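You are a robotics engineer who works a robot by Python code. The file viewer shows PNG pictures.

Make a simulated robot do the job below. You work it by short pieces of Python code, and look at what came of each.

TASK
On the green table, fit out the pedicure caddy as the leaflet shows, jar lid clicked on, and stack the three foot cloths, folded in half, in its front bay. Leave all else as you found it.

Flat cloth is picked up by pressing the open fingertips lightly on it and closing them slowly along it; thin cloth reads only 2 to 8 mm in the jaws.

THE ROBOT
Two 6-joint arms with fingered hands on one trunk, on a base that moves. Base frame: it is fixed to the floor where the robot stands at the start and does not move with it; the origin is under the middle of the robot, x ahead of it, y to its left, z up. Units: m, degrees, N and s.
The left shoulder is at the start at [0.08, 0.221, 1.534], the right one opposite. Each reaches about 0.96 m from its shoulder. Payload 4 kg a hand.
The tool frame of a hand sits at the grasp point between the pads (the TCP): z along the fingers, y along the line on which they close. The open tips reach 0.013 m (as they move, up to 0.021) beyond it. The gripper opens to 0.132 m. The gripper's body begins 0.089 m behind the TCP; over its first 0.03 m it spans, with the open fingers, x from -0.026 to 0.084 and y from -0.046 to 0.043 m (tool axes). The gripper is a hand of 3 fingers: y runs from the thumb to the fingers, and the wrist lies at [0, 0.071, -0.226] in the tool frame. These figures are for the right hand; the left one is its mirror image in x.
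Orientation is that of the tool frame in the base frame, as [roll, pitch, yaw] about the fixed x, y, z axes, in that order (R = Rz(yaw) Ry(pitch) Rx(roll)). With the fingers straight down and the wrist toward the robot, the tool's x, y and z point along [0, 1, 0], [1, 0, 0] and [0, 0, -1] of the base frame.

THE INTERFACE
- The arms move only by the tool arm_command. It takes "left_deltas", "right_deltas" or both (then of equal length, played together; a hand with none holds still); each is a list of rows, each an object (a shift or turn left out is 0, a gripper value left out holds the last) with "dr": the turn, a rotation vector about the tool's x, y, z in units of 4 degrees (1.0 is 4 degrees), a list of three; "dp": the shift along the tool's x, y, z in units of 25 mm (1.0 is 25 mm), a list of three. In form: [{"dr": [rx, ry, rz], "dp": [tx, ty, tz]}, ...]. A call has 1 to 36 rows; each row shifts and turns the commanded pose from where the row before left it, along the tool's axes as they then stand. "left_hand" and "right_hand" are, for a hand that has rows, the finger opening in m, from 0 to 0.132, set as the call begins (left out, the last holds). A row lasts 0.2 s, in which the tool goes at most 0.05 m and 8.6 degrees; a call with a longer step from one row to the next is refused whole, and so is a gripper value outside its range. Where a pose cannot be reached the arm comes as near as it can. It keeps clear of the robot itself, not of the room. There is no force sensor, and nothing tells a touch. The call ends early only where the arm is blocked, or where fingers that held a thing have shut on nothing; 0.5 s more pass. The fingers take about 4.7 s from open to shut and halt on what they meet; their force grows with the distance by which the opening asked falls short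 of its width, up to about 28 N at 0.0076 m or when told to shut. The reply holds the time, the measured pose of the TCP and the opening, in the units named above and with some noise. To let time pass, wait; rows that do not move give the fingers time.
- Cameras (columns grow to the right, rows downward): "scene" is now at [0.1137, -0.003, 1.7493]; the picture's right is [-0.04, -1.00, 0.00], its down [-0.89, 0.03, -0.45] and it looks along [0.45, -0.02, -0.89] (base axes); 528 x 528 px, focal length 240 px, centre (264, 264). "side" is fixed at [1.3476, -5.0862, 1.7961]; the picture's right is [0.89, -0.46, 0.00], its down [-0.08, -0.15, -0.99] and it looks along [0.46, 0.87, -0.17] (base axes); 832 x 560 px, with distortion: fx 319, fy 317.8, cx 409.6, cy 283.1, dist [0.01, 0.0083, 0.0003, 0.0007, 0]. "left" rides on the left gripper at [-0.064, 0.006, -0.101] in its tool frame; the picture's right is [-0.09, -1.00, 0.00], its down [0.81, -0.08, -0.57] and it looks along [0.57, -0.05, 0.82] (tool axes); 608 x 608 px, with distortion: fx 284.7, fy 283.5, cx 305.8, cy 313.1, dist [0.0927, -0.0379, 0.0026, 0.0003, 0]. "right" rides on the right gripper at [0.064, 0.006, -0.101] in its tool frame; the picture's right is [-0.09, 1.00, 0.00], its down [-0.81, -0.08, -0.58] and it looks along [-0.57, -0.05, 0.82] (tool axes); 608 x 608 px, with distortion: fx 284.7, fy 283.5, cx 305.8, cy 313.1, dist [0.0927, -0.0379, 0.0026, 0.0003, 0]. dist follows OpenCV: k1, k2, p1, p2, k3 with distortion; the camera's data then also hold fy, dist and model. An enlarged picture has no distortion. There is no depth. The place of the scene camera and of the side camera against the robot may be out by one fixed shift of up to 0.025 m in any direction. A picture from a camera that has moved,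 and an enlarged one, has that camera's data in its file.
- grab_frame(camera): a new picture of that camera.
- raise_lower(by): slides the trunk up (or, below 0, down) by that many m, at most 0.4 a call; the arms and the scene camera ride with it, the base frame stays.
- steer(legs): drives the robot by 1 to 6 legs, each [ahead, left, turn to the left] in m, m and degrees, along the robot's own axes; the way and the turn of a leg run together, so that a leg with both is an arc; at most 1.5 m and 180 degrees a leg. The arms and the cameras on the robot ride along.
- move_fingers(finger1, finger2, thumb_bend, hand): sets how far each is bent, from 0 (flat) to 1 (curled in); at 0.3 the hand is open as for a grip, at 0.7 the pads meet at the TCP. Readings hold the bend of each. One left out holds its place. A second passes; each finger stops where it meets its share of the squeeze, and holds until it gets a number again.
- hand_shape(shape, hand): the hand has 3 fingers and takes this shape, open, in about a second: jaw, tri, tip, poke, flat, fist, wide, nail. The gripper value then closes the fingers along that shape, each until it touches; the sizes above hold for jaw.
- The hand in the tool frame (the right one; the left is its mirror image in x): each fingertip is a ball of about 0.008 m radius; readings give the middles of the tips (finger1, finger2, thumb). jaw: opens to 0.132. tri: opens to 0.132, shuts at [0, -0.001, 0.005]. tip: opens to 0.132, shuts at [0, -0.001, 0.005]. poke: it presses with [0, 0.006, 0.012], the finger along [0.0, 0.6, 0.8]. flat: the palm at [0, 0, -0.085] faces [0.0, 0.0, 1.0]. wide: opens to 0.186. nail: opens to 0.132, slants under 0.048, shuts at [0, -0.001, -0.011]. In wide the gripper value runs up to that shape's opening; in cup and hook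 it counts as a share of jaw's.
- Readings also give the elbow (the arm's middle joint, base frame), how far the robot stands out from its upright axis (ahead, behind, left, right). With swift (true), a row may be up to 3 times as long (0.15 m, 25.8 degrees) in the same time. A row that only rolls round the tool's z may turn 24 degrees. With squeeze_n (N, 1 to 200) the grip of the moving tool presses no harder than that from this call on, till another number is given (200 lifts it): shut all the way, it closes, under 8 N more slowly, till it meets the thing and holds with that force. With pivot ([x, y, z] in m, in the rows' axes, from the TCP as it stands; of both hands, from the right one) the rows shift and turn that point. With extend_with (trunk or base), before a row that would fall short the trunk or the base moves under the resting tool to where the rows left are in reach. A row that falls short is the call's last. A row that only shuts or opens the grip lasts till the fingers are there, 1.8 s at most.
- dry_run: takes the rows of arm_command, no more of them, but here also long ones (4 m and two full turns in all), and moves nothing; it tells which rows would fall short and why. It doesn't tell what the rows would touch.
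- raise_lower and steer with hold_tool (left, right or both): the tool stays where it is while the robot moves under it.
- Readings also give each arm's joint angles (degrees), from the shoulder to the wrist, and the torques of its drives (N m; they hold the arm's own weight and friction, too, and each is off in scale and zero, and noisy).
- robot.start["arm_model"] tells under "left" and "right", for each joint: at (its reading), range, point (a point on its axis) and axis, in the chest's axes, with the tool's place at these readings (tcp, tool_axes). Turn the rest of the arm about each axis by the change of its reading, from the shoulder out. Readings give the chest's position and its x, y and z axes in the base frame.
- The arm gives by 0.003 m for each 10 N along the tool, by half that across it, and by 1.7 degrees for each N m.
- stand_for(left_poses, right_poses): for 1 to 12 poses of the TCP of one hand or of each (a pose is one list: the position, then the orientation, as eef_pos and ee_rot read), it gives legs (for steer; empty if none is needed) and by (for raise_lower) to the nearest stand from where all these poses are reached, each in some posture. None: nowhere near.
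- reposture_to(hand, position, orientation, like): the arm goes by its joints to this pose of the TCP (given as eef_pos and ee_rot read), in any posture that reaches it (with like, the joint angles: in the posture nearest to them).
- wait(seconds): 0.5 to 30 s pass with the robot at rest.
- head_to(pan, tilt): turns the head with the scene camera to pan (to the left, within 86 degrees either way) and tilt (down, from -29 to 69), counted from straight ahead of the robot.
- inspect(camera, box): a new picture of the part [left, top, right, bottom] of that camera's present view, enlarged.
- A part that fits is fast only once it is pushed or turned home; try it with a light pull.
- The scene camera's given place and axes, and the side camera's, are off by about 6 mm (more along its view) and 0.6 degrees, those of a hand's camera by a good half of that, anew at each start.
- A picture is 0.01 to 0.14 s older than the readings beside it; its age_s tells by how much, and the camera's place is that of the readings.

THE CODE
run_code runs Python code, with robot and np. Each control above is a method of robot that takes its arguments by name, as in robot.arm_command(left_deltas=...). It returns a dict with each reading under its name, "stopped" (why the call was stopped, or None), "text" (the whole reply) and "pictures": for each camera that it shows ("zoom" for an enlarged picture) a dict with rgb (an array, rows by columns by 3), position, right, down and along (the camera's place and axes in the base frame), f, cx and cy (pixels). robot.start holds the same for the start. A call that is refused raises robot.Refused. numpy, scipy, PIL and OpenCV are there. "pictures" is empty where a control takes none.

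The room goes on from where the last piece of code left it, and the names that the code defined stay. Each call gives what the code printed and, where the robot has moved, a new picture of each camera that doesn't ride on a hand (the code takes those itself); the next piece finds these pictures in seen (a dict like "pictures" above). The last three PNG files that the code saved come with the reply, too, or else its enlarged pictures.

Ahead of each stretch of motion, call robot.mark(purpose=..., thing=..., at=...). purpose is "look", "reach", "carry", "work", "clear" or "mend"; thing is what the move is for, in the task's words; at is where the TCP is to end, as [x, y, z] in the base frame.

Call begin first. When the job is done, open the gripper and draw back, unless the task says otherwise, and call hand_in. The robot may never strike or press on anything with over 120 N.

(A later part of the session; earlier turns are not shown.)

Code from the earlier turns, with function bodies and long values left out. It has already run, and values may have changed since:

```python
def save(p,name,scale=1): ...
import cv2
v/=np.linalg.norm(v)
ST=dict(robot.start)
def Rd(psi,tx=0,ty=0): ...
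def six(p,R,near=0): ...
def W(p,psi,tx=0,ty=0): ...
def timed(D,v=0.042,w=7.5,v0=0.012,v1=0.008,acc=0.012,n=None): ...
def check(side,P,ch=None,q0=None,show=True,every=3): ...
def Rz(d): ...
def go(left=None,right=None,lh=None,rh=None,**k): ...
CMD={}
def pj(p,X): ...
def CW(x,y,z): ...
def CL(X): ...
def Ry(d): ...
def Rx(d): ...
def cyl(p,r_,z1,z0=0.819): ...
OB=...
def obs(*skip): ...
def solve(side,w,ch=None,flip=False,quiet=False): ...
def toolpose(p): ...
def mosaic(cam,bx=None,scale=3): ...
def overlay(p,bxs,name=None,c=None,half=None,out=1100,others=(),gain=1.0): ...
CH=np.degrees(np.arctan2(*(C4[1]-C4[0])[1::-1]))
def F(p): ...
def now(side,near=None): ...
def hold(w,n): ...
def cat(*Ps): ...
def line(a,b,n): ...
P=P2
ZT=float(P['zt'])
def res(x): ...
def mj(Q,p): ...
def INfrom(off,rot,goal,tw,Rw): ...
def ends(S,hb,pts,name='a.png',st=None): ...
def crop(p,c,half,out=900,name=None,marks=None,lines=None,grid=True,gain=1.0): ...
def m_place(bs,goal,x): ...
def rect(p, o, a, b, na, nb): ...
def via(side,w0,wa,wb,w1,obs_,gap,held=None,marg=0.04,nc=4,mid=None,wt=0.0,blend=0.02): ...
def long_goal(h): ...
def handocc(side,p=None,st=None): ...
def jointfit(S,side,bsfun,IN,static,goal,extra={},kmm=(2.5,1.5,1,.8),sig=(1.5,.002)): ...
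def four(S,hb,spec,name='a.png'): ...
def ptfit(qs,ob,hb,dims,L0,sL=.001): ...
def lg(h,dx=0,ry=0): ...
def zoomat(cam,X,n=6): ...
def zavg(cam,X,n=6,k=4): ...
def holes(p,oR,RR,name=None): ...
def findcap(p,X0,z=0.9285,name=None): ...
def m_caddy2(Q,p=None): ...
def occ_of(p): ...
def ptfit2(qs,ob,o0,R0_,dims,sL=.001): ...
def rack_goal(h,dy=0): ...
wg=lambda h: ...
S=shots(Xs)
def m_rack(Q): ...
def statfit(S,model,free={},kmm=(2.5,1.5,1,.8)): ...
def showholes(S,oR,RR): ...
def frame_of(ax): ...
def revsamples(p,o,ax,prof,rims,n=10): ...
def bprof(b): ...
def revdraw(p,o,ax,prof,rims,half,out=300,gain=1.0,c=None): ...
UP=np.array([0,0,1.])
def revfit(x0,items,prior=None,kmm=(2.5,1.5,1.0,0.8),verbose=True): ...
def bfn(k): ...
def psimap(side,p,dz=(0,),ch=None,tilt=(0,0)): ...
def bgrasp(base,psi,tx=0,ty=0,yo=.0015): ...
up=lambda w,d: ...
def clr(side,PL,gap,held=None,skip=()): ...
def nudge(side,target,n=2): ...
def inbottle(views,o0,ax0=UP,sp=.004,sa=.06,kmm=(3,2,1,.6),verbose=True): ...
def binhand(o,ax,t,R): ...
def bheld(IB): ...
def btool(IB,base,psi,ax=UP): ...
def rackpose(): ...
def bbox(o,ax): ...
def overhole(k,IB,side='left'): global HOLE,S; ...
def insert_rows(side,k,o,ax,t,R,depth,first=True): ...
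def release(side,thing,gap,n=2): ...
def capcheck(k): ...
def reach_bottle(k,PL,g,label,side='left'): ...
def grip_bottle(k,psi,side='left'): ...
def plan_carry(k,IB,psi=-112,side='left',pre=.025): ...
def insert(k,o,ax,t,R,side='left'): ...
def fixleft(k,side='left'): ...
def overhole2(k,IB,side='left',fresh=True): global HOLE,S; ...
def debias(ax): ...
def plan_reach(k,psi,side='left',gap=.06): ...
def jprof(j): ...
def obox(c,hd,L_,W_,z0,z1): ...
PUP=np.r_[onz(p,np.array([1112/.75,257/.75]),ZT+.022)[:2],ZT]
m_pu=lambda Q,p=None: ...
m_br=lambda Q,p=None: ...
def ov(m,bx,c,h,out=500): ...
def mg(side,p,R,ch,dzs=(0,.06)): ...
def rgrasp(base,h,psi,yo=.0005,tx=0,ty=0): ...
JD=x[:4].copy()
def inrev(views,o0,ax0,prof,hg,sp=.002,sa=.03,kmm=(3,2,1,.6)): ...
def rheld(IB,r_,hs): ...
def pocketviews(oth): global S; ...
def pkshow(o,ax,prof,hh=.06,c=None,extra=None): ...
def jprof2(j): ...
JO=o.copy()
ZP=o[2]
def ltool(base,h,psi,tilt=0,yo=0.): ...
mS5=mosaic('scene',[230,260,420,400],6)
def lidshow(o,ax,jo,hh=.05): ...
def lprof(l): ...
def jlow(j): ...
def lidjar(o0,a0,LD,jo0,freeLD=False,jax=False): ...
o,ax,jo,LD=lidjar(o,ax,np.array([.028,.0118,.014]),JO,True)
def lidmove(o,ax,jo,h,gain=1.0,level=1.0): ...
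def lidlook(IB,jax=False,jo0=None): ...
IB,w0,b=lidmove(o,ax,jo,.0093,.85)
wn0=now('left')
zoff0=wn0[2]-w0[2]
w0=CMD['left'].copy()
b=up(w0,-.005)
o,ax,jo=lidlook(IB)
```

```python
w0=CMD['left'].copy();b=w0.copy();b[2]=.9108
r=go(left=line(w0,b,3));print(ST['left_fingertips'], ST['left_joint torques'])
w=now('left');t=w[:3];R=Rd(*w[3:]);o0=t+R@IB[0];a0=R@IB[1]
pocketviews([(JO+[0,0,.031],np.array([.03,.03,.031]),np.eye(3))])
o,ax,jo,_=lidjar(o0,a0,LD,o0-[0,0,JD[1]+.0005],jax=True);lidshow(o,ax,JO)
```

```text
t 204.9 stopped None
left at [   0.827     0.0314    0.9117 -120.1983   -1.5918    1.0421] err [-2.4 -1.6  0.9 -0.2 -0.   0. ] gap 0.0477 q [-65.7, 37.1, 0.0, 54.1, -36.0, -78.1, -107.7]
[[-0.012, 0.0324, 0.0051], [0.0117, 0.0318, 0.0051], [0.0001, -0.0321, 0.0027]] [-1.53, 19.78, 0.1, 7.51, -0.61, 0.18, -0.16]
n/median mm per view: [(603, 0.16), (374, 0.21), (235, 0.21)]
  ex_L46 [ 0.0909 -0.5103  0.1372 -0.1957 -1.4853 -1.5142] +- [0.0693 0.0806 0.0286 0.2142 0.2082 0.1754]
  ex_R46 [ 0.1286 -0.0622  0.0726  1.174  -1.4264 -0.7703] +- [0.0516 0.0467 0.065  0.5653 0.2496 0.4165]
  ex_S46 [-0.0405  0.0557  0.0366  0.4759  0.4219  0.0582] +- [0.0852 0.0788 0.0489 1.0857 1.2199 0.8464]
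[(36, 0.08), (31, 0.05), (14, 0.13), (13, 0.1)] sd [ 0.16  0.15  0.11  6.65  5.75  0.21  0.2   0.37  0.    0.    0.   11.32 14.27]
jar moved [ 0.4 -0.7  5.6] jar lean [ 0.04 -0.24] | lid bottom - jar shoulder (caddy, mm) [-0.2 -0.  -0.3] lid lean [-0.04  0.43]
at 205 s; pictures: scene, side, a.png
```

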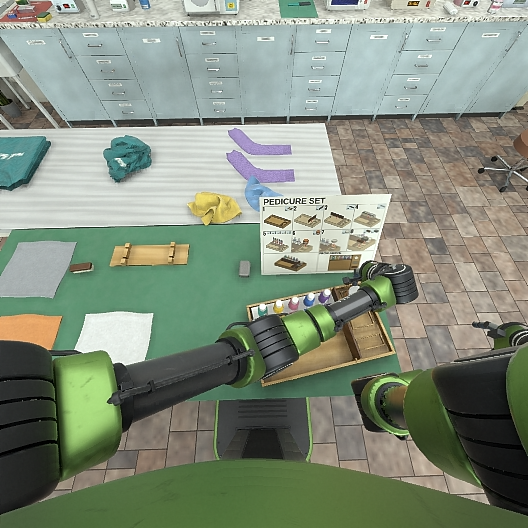

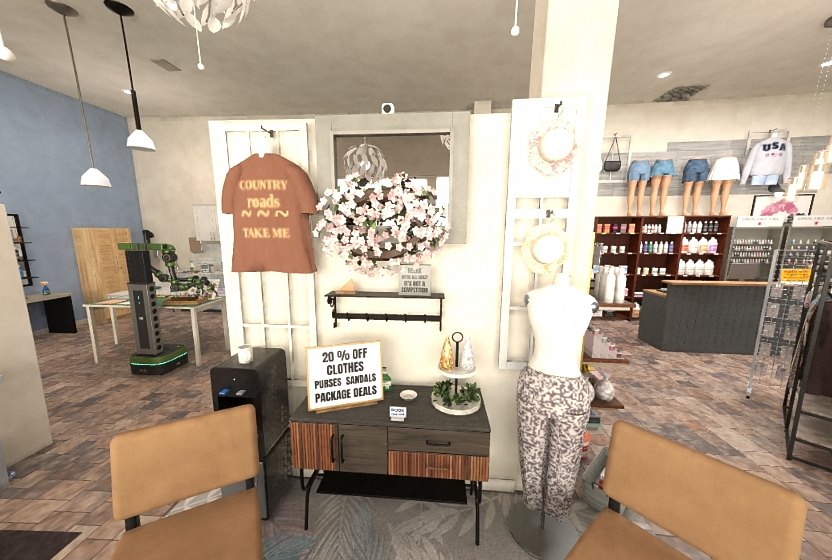

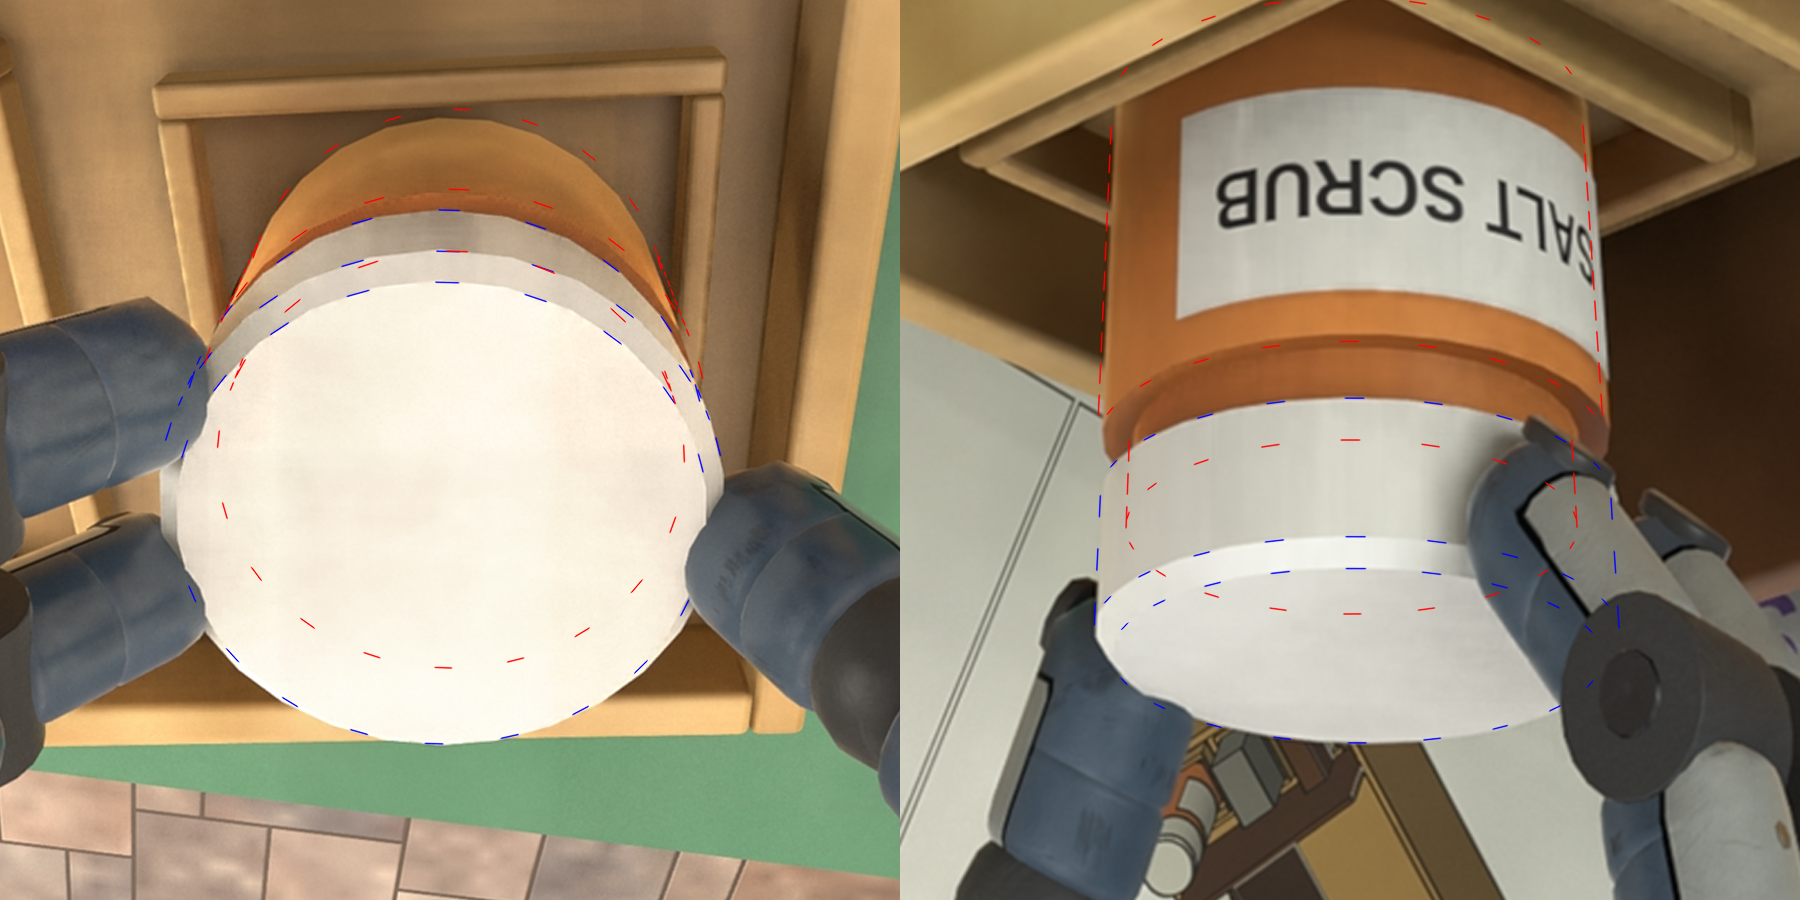

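```python
w0=CMD['left'].copy();a=up(w0,.0035);s_=w0.copy();s_[2]=.9055;b=w0.copy();b[2]=.9055-.0145
robot.mark(purpose='work',thing='jar lid',at=[float(x) for x in s_[:3]])
r=go(left=cat(line(w0,a,1),hold(a,1),line(a,s_,3),line(s_,b,5),hold(b,1)),lh=0.0,squeeze_n=28);print(ST['left_fingertips'],'give mm',round((now('left')[2]-b[2]-zoff0)*1e3,1), ST['left_joint torques'])
pocketviews([(JO+[0,0,.031],np.array([.03,.03,.031]),np.eye(3))])
o,ax,jo,_=lidjar(JO+[0,0,JD[1]],UP,LD,JO);lidshow(o,ax,JO)
```

```text
t 207.2 stopped None
left at [   0.8288    0.0318    0.9038 -120.3026   -1.396     0.5842] err [-0.6 -1.2 12.8 -0.3  0.2 -0.4] gap 0.0486 q [-65.7, 38.0, 0.0, 51.1, -36.6, -76.1, -106.2]
[[-0.012, 0.0324, 0.0051], [0.0117, 0.0318, 0.0051], [0.0004, -0.0304, 0.0017]] give mm 11.8 [-3.15, 9.24, 0.04, -0.36, 1.35, 0.89, 0.39]
n/median mm per view: [(559, 0.16), (382, 0.19), (220, 0.2)]
  ex_L47 [ 0.1387 -0.3107  0.1697  0.0792 -1.457  -1.2943] +- [0.0695 0.0917 0.0308 0.2266 0.1988 0.1708]
  ex_R47 [ 0.1581 -0.0218  0.078   0.9031 -1.3115 -1.2124] +- [0.0492 0.0465 0.064  0.5582 0.2515 0.406 ]
  ex_S47 [-0.0119  0.0376 -0.0016  0.4086  0.2056 -0.2193] +- [0.0849 0.0787 0.0544 1.0799 1.2206 0.8539]
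[(39, 0.08), (28, 0.11), (14, 0.07), (14, 0.23)] sd [0.17 0.15 0.13 7.66 6.7  0.2  0.18 0.2  0.   0.   0.   0.01 0.01]
jar moved [ 1.1 -0.6 -0.3] jar lean [ 0. -0.] | lid bottom - jar shoulder (caddy, mm) [-0.   0.3 -0.2] lid lean [-0.1  -0.64]
at 207 s; pictures: scene, side, a.png
```

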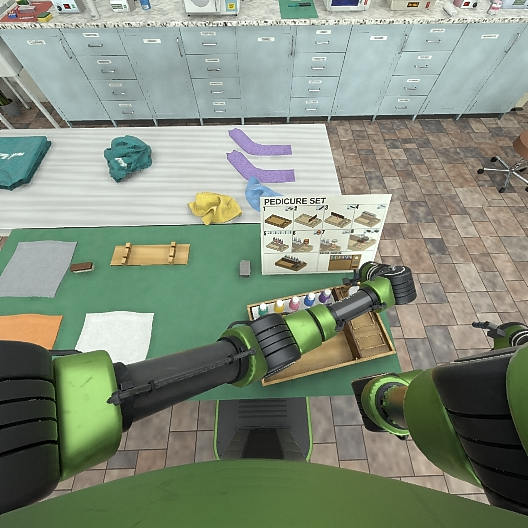

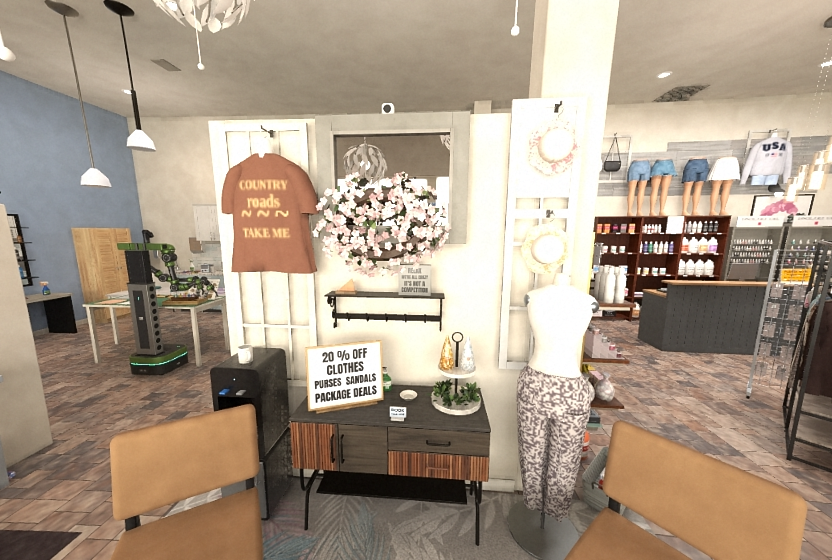

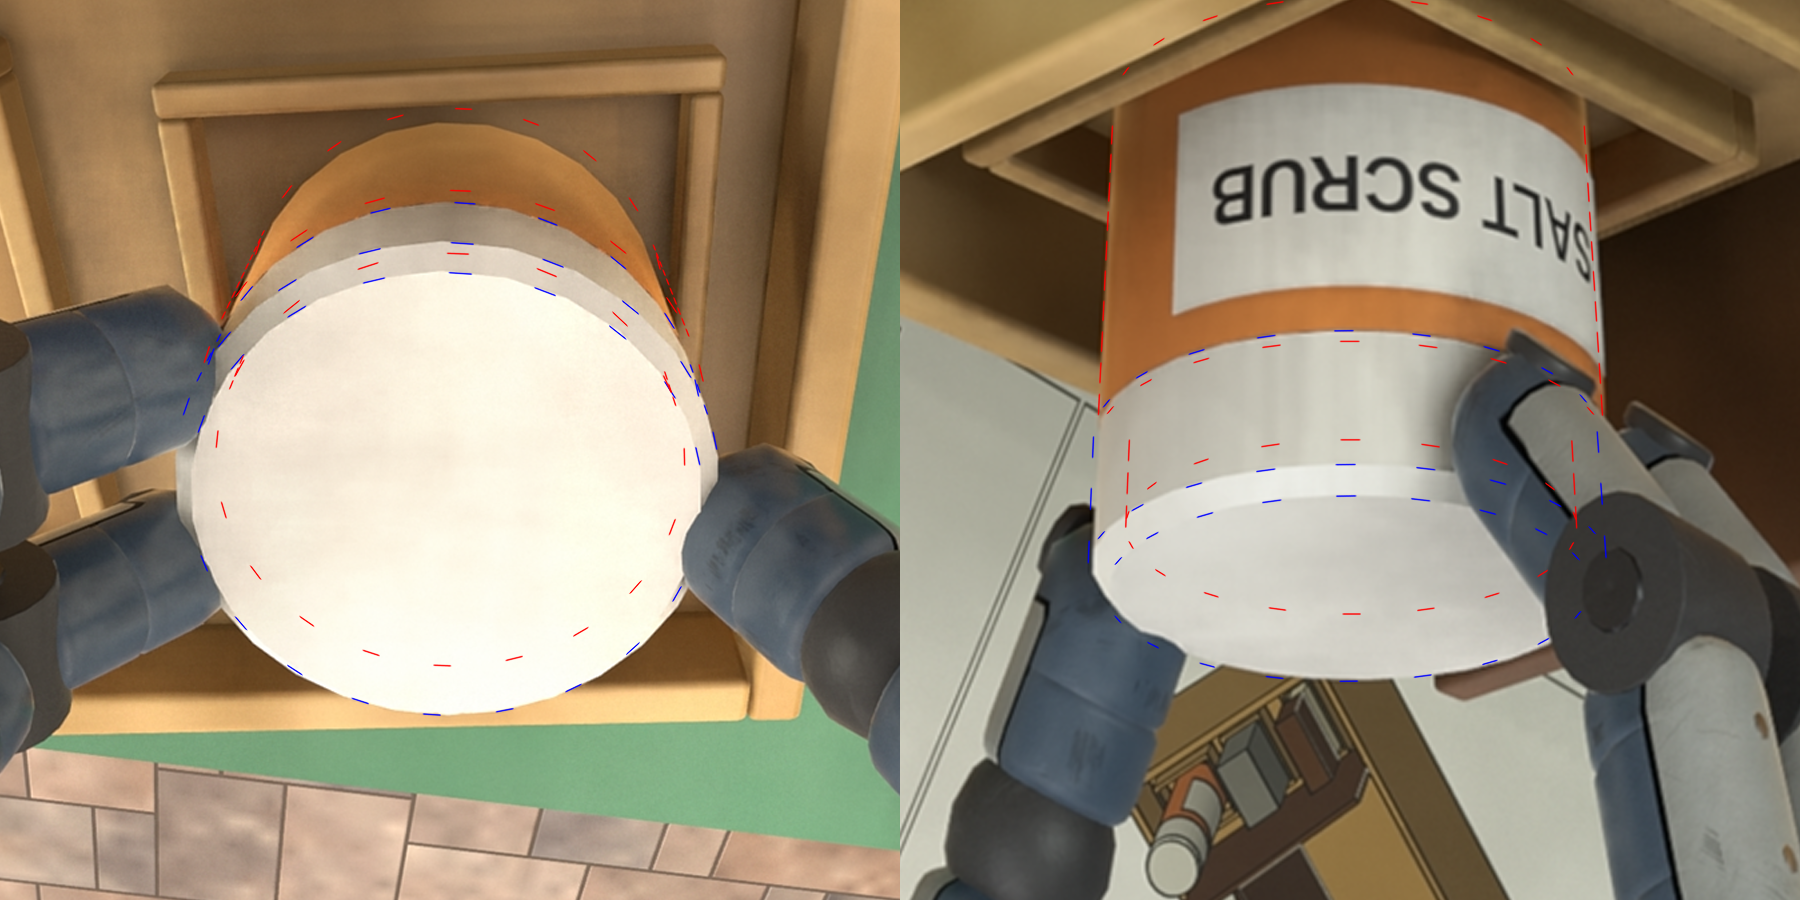

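```python
w0=CMD['left'].copy();b=w0.copy();b[2]=.9092;b[:2]+=(Rz(CH)@[.001,.0003,0])[:2]
r=go(left=line(w0,b,4));print(ST['left_fingertips'], ST['left_joint torques'])
w=now('left');t=w[:3];R=Rd(*w[3:]);o0=t+R@IB[0];a0=R@IB[1]
pocketviews([(JO+[0,0,.031],np.array([.03,.03,.031]),np.eye(3))])
o,ax,jo,_=lidjar(o0+[0,0,.001],a0,LD,o0-[0,0,JD[1]-.001],jax=True);lidshow(o,ax,JO)
```

```text
t 208.5 stopped None
left at [   0.8279    0.031     0.9098 -120.1983   -1.5918    1.0421] err [-2.5 -1.9  0.6 -0.2 -0.   0. ] gap 0.0489 q [-65.8, 37.3, 0.0, 53.5, -36.1, -77.8, -107.3]
[[-0.0119, 0.0329, 0.0044], [0.0116, 0.0328, 0.0045], [0.0004, -0.0304, 0.0017]] [-1.95, 20.94, 0.27, 7.94, -0.69, 0.21, -0.14]
n/median mm per view: [(572, 0.18), (383, 0.21), (235, 0.21)]
  ex_L48 [ 0.1064 -0.1663  0.2056  0.4876 -1.4614 -1.3298] +- [0.0733 0.0949 0.0291 0.2457 0.2172 0.184 ]
  ex_R48 [ 0.1278 -0.0894  0.0676  1.3078 -1.6467 -0.5269] +- [0.0513 0.0474 0.0652 0.56   0.2493 0.4131]
  ex_S48 [-0.0343  0.0525  0.0314  0.4623  0.3125  0.0636] +- [0.0845 0.0792 0.0484 1.0934 1.2148 0.8441]
[(38, 0.06), (30, 0.07), (14, 0.1), (14, 0.08)] sd [ 0.17  0.15  0.12  7.42  5.96  0.2   0.19  0.36  0.    0.    0.   11.27 13.26]
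jar moved [ 1.  -1.7  4.4] jar lean [-0.12 -0.5 ] | lid bottom - jar shoulder (caddy, mm) [-0.   0.3 -0.2] lid lean [-0.18 -0.44]
at 208 s; pictures: scene, side, a.png
```

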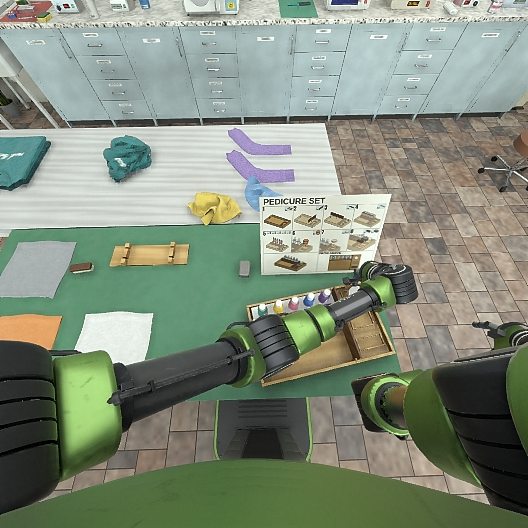

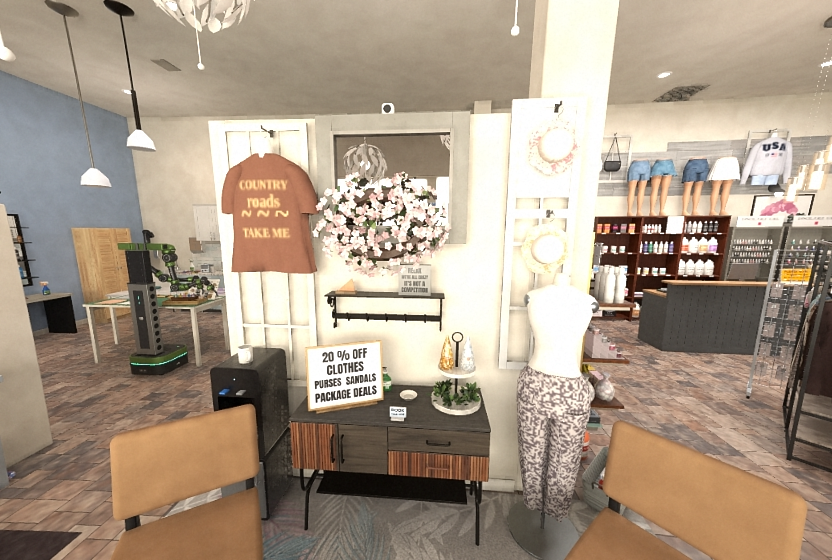

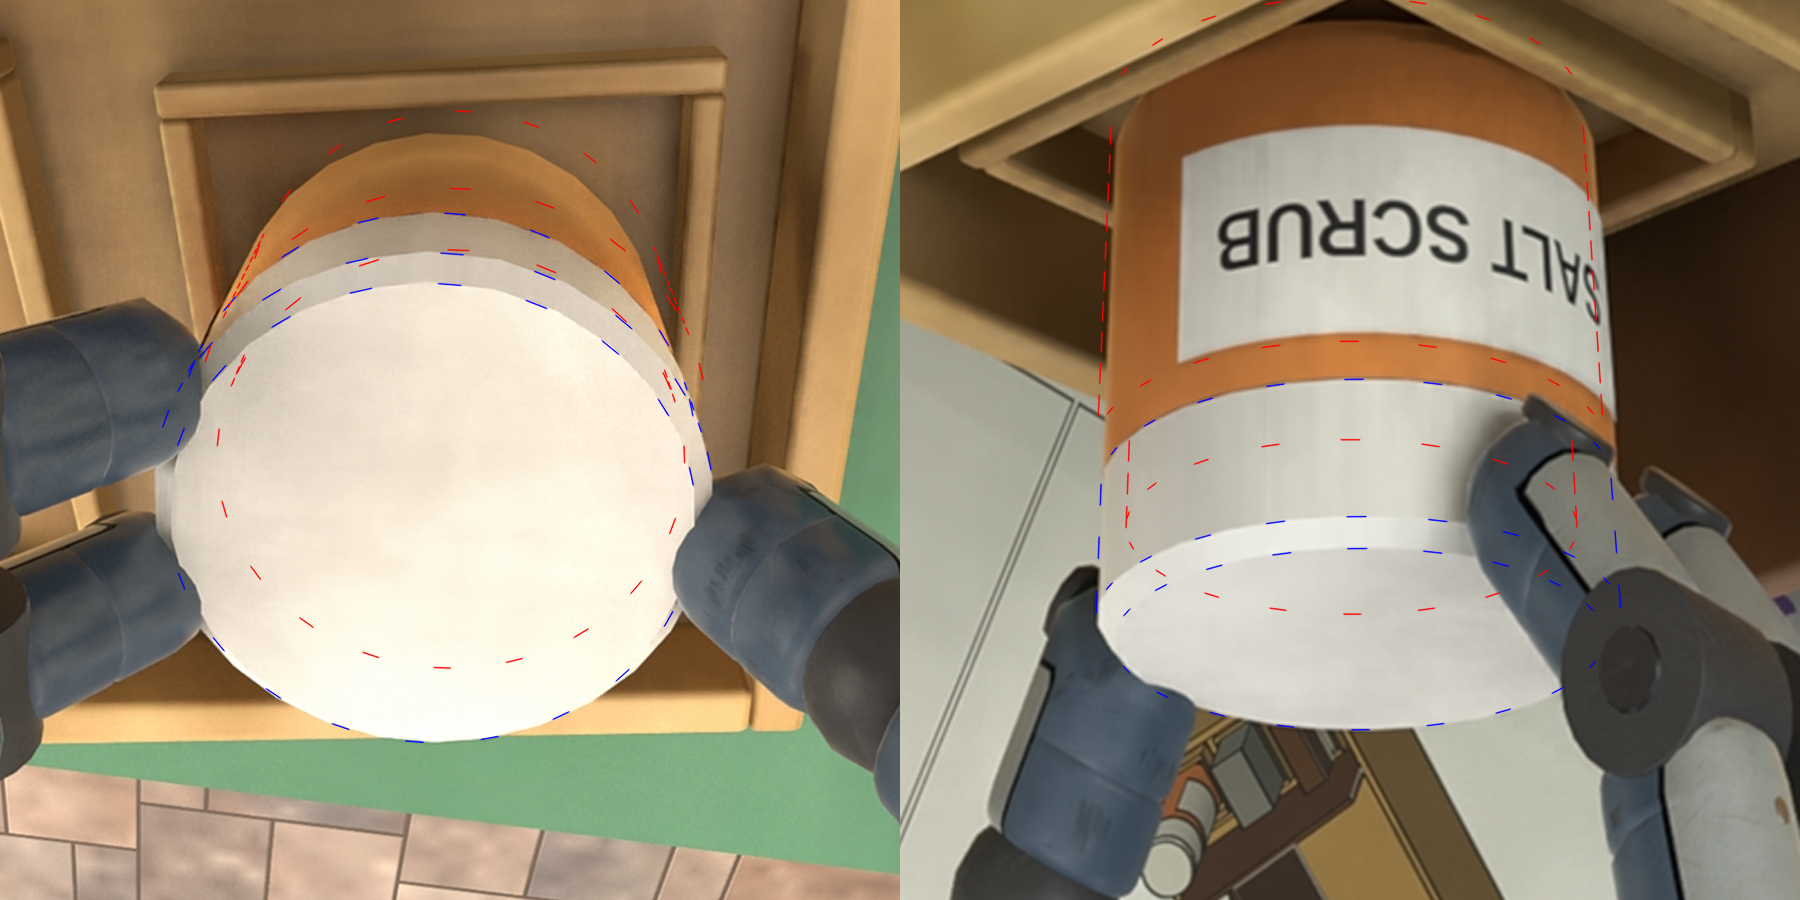

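```python
w0=CMD['left'].copy();b=w0+np.r_[Rz(CH)@[-.0002,.0012,-.0052],0,0,0]
r=go(left=line(w0,b,2))
r=release('left','jar lid',.064)
pocketviews([(JO+[0,0,.031],np.array([.03,.03,.031]),np.eye(3))])
o,ax,jo,_=lidjar(JO+[0,0,JD[1]],UP,LD,JO,jax=True);lidshow(o,ax,JO);print('jar in caddy',CL(o).round(4))
JO=np.r_[o[:2],ZP];OB['jar']=cyl(JO,.028,ZP+.049)
```

```text
t 209.4 stopped None
left at [   0.8286    0.0326    0.9052 -120.1983   -1.5918    1.0421] err [-2.1 -1.4  1.2 -0.2 -0.   0. ] gap 0.0489 q [-65.6, 37.5, 0.0, 52.3, -36.2, -76.9, -106.9]
t 210.8 stopped None
left at [   0.828     0.0328    0.9048 -120.1983   -1.5918    1.0421] err [-2.7 -1.2  0.8 -0.2 -0.   0. ] gap 0.0633 q [-65.6, 37.5, 0.0, 52.4, -36.2, -76.9, -106.9]
n/median mm per view: [(535, 0.16), (367, 0.21), (238, 0.19)]
  ex_L49 [ 0.1921 -0.1895  0.2208  0.3858 -1.7146 -1.199 ] +- [0.0703 0.0952 0.0318 0.2372 0.2019 0.1761]
  ex_R49 [ 0.155  -0.0795  0.0556  1.1074 -1.6562 -0.6963] +- [0.0497 0.0468 0.0652 0.5615 0.2526 0.405 ]
  ex_S49 [-0.0514  0.0543  0.0565  0.3875  0.4486  0.1603] +- [0.0837 0.0786 0.0468 1.082  1.2067 0.8376]
[(42, 0.07), (32, 0.06), (15, 0.1), (13, 0.09)] sd [ 0.15  0.14  0.11  6.77  5.48  0.19  0.2   0.36  0.    0.    0.   11.43 13.63]
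jar moved [ 0.5  0.2 -0.1] jar lean [ 0.24 -0.44] | lid bottom - jar shoulder (caddy, mm) [ 0.   0.3 -0.3] lid lean [-0.17 -0.49]
jar in caddy [0.3688 0.2031 0.8906]
at 211 s; pictures: scene, side, a.png
```

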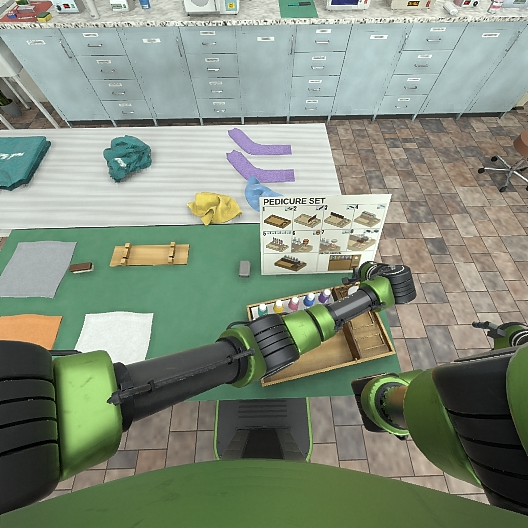

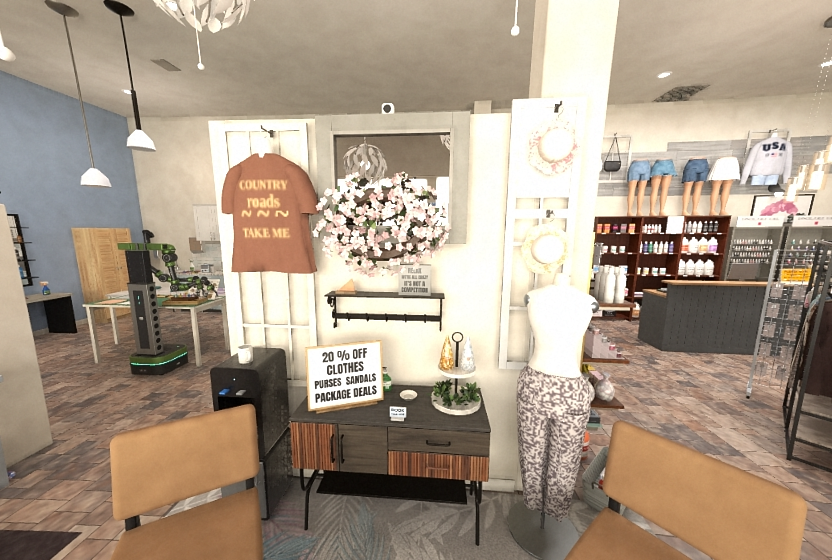

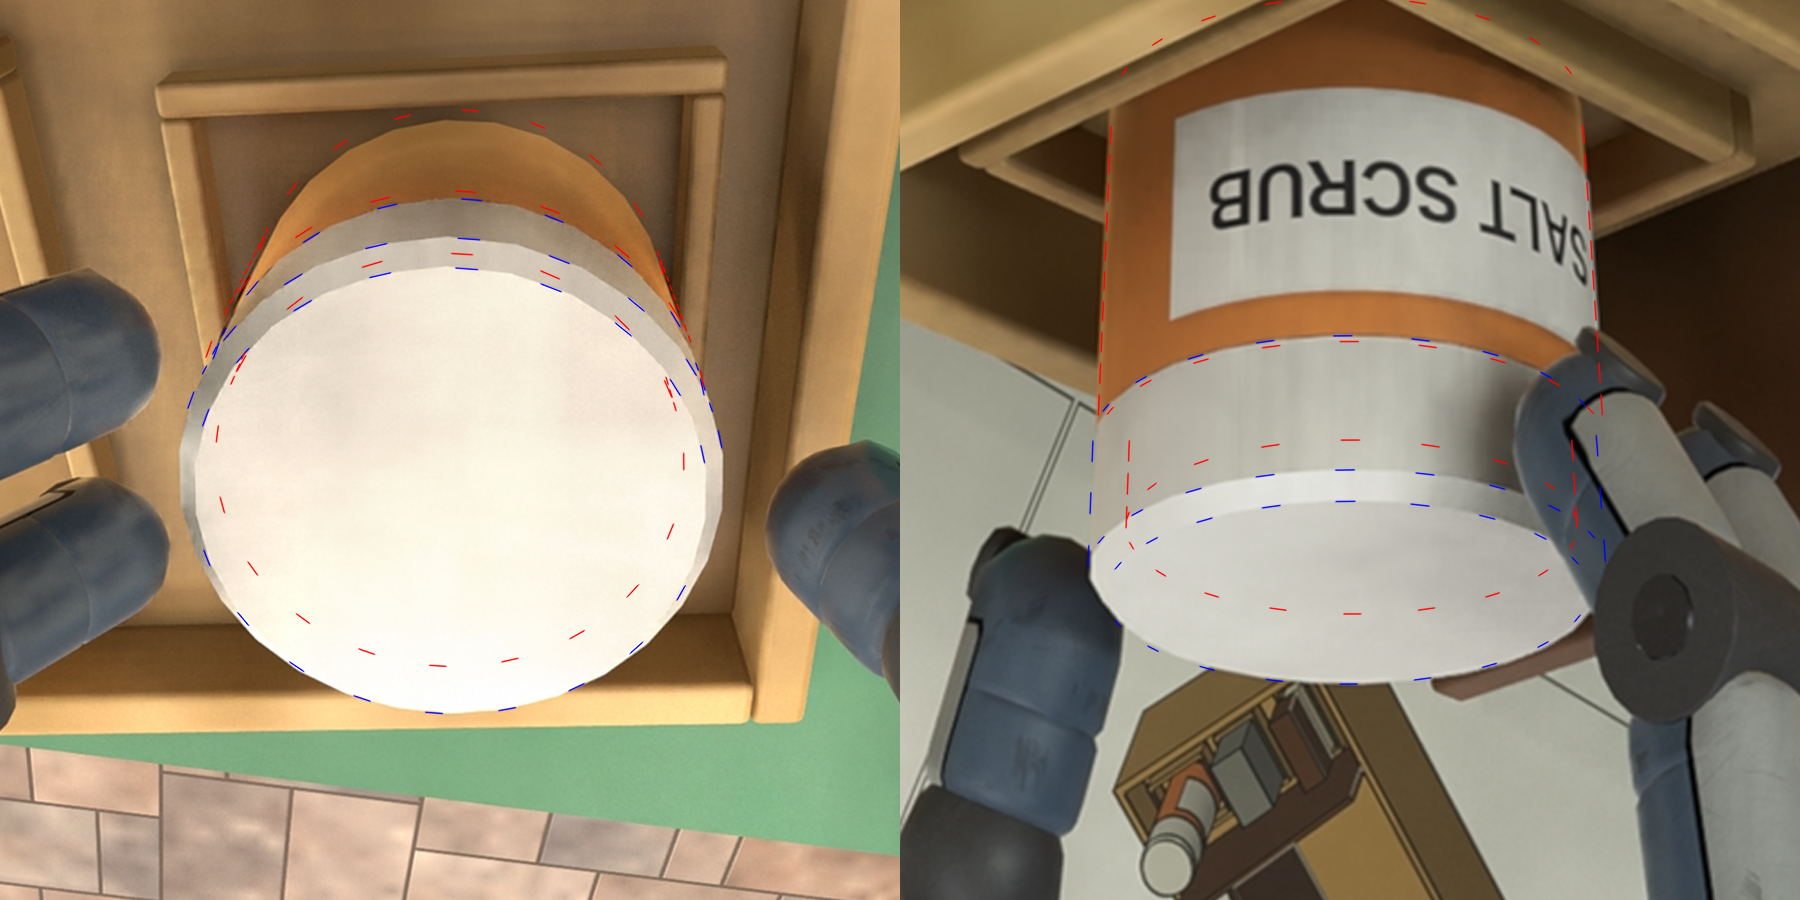

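```python
def handpts(side,gap=0.132):
    g_=gap/2+0.008;Pp=[]
    k_=np.interp(gap,[0,.042,.132],[.030,.021,0.0]);j_=np.interp(gap,[0,.042,.132],[.017,.015,.004])
    def seg(x,pts,rs):
        for (a,b),(ra,rb) in zip(zip(pts[:-1],pts[1:]),zip(rs[:-1],rs[1:])):
            for s in np.linspace(0,1,3,endpoint=False): Pp.append([x,a[0]+(b[0]-a[0])*s,a[1]+(b[1]-a[1])*s,ra+(rb-ra)*s])
    for x in(.012,-.012): seg(x,[(g_,.005),(g_+j_,-.012),(g_+k_,-.044),(.03,-.09)],[.009,.010,.012,.013])
    seg(0,[(-g_,.004),(-g_-k_/2,-.022),(-g_-k_,-.049),(-.03,-.09)],[.009,.009,.012,.013])
    Pp+=[[0,0,-0.115,0.05],[0.068,0.006,-0.108,0.022],[0,0.03,-0.17,0.045],[0,0.071,-0.226,0.06]]
    Pp=np.array(Pp)
    if side=='left':Pp[:,0]*=-1
    return Pp
hp=P['pu'][2]-90
def pgrasp(c,psi,h,xo=0,lean=0,roll=0,yo=0):
    R=Rd(psi)@Ry(lean)@Rx(roll);return six(np.array([c[0],c[1],ZT+h])+Rd(psi)@[xo,0,0]-R@[0,yo,.0048],R,psi)
for xo in(-.008,):
  for lean in(0,3):
    gP=pgrasp(P['pu'],hp,.0145,xo,lean,-1.0);solve('left',gP);solve('left',up(gP,.05))
    for gap in(.056,.04): clr('left',np.array([up(gP,.06),gP]),gap)
# leaflet model against the picture
p=F(mS5);q=crop(p,pj(p,PUP+[0.06,-.02,.02]),260,800);q['st']={};save(overlay(q,[OB['leaf']]+m_pu(P)),'a.png')
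```

```text
q [ -28.   17.   74.  -36. -106.  -71.] margin [ 79.  83.  71. 128.   9. 101.]
q [ -28.   17.   82.  -38. -112.  -77.] margin [ 79.  83.  65. 126.   3.  95.]
clear {'hand:table': (0.006, 1), 'hand:leaf': (0.003, 1), 'hand:pum': (0.007, 1)}
clear {'hand:table': (0.006, 1), 'hand:leaf': (0.008, 1), 'hand:pum': (-0.001, 1)}
q [ -29.   15.   76.  -37. -105.  -69.] margin [ 78.  81.  71. 127.  10. 103.]
q [ -29.   15.   85.  -39. -111.  -75.] margin [ 78.  81.  62. 125.   4.  97.]
clear {'hand:table': (0.006, 1), 'hand:leaf': (0.004, 1), 'hand:pum': (0.007, 1)}
clear {'hand:table': (0.006, 1), 'hand:leaf': (0.009, 1), 'hand:pum': (-0.001, 1)}
at 211 s; pictures: a.png
```

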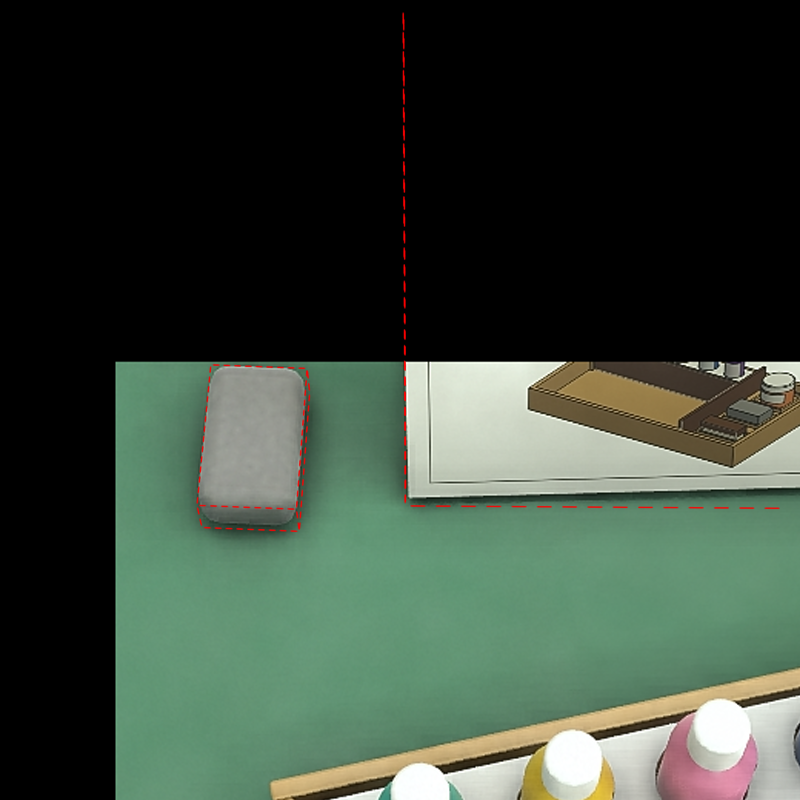

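```python
for xo,lean in((-.012,6),(-.012,8)):
    gP=pgrasp(P['pu'],hp,.014,xo,lean,-1.0);solve('left',gP);Rg=Rd(*gP[3:]);pre=gP-np.r_[Rg[:,2]*.045,0,0,0];solve('left',pre)
    for gap in(.058,.04): clr('left',np.array([pre,gP]),gap)
w0=CMD['left'].copy()
D=via('left',w0,up(w0,.04),pre,gP,obs(),0.058,marg=.04,wt=.05,mid=[solve('left',W(CW(.12,.26,ZT+.17),-70,0,0))])
PL=timed(D,v=.045,w=8.2);Qs=check('left',PL,every=2);clr('left',PL,.058)
```

```text
q [ -29.   13.   79.  -38. -103.  -67.] margin [ 78.  79.  68. 126.  12. 105.]
q [ -30.   12.   88.  -39. -110.  -72.] margin [ 77.  78.  59. 125.   5. 100.]
clear {'hand:table': (0.005, 1), 'hand:leaf': (0.005, 1), 'hand:pum': (0.008, 1)}
clear {'hand:table': (0.005, 1), 'hand:leaf': (0.011, 1), 'hand:pum': (-0.001, 1)}
q [ -30.   12.   81.  -39. -102.  -66.] margin [ 77.  78.  66. 125.  13. 106.]
q [ -30.   11.   89.  -40. -109.  -71.] margin [ 77.  77.  58. 124.   6. 101.]
clear {'hand:table': (0.004, 1), 'hand:leaf': (0.005, 1), 'hand:pum': (0.008, 1)}
clear {'hand:table': (0.004, 1), 'hand:leaf': (0.011, 1), 'hand:pum': (-0.001, 1)}
q [ -51.   13.  104.  -46. -120.  -98.] margin [ 56.  79.  43. 118.  -5.  74.]
q [ -65.   38.   58.  -35.  -82. -111.] margin [ 42.  86.  40. 129.  33.  61.]
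q [ -30.   11.   89.  -40. -109.  -71.] margin [ 77.  77.  58. 124.   6. 101.]
clear [0.026 0.046 0.05  0.042 0.04  0.041 0.04  0.045 0.045 0.046 0.044 0.044 0.051 0.059 0.052 0.041] max tilt 8 len 0.45
0 [   0.831    0.034    0.904 -120.      -1.581    1.03 ] [ -65.   39.   50.  -36.  -76. -106.] elbow [0.46 0.03 1.18] 
2 [   0.829    0.04     0.949 -118.667   -1.523    1.007] [ -65.   38.   59.  -36.  -83. -111.] elbow [0.46 0.03 1.17] 
4 [   0.797    0.106    0.986 -104.004   -0.773    0.853] [ -59.   34.   71.  -38.  -95. -109.] elbow [0.44 0.06 1.16] 
6 [  0.746   0.174   0.98  -88.011  -0.405   0.352] [ -53.   29.   79.  -41. -103. -103.] elbow [0.41 0.08 1.14] 
8 [  0.688   0.229   0.948 -72.304  -0.269  -0.531] [ -46.   22.   84.  -41. -107.  -95.] elbow [0.37 0.1  1.11] 
10 [  0.617   0.277   0.928 -58.355   0.738  -0.236] [ -39.   15.   91.  -42. -110.  -90.] elbow [0.33 0.11 1.1 ] 
12 [  0.568   0.316   0.907 -44.059   3.283  -2.333] [ -32.   11.   93.  -42. -111.  -80.] elbow [0.3  0.11 1.09] 
14 [  0.572   0.336   0.87  -37.031   5.787  -5.609] [ -30.   11.   87.  -39. -106.  -69.] elbow [0.3  0.12 1.09] 
16 [  0.575   0.339   0.841 -37.027   5.789  -5.611] [ -30.   12.   81.  -39. -102.  -66.] elbow [0.3  0.12 1.09] 
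left rows 16 worst margin(deg,row,joint) (np.float64(3.1), 11, 4) err 0.0000 max dq 6.5 min elbow z 1.09
clear {'hand:table': (0.004, 16), 'hand:leaf': (0.005, 16), 'hand:caddy': (0.018, 0), 'hand:short': (0.034, 0), 'hand:pum': (0.008, 15), 'hand:jar': (-0.006, 0)}
at 211 s; pictures: none, as the robot has not moved
```

```python
sh=np.r_[v[:2]*.0015,.002,0,0,0]
D=via('left',w0,up(w0,.04),pre+sh*3,gP+sh,obs(),0.057,marg=.04,wt=.05,mid=[solve('left',W(CW(.12,.26,ZT+.17),-70,0,0))])
PL=timed(D,v=.045,w=8.2,v1=.006);Qs=check('left',PL,show=False);clr('left',PL,.057)
robot.mark(purpose='reach',thing='pumice',at=[float(x) for x in gP[:3]])
r=go(left=PL,lh=.057);print(ST['left_fingertips'])
z=mosaic('left',[60,100,520,560],3);z['tag']='x'
def rbox(c,hd,L_,W_,H_,rr,z0=0):
    # rounded box as straight edges seen at its silhouette: approximate by boxes shrunk at the rounded edges
    return [obox(c,hd,L_,W_,z0,H_)]
save(ov(z,m_pu(P),PUP+[0,0,.01],.06,900),'a.png');save(cv2.resize(mosaic('left',None,2)['rgb'],None,fx=.7,fy=.7),'b.png')
```

```text
q [ -51.   13.  104.  -46. -120.  -98.] margin [ 56.  79.  43. 118.  -5.  74.]
q [ -65.   38.   58.  -35.  -82. -111.] margin [ 42.  86.  40. 129.  33.  61.]
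q [ -30.   10.   91.  -40. -109.  -72.] margin [ 77.  76.  56. 124.   6. 100.]
clear [0.026 0.046 0.05  0.042 0.04  0.041 0.04  0.045 0.044 0.046 0.047 0.046 0.055 0.061 0.055 0.046] max tilt 8 len 0.45
left rows 16 worst margin(deg,row,joint) (np.float64(3.0), 11, 4) err 0.0000 max dq 6.8 min elbow z 1.09
clear {'hand:table': (0.006, 16), 'hand:leaf': (0.007, 16), 'hand:caddy': (0.018, 0), 'hand:short': (0.034, 0), 'hand:pum': (0.005, 15), 'hand:jar': (-0.007, 0)}
t 214.6 stopped None
left at [  0.5718   0.3394   0.8441 -37.2691   5.6854  -5.5749] err [-1.5 -0.5  1.1 -0.2 -0.1  0. ] gap 0.0552 q [-30.1, 10.8, 0.0, 82.8, -38.9, -103.2, -66.8]
[[-0.0125, 0.0357, 0.0066], [0.0122, 0.0364, 0.0058], [-0.0002, -0.037, 0.0039]]
at 215 s; pictures: scene, side, a.png, b.png
```

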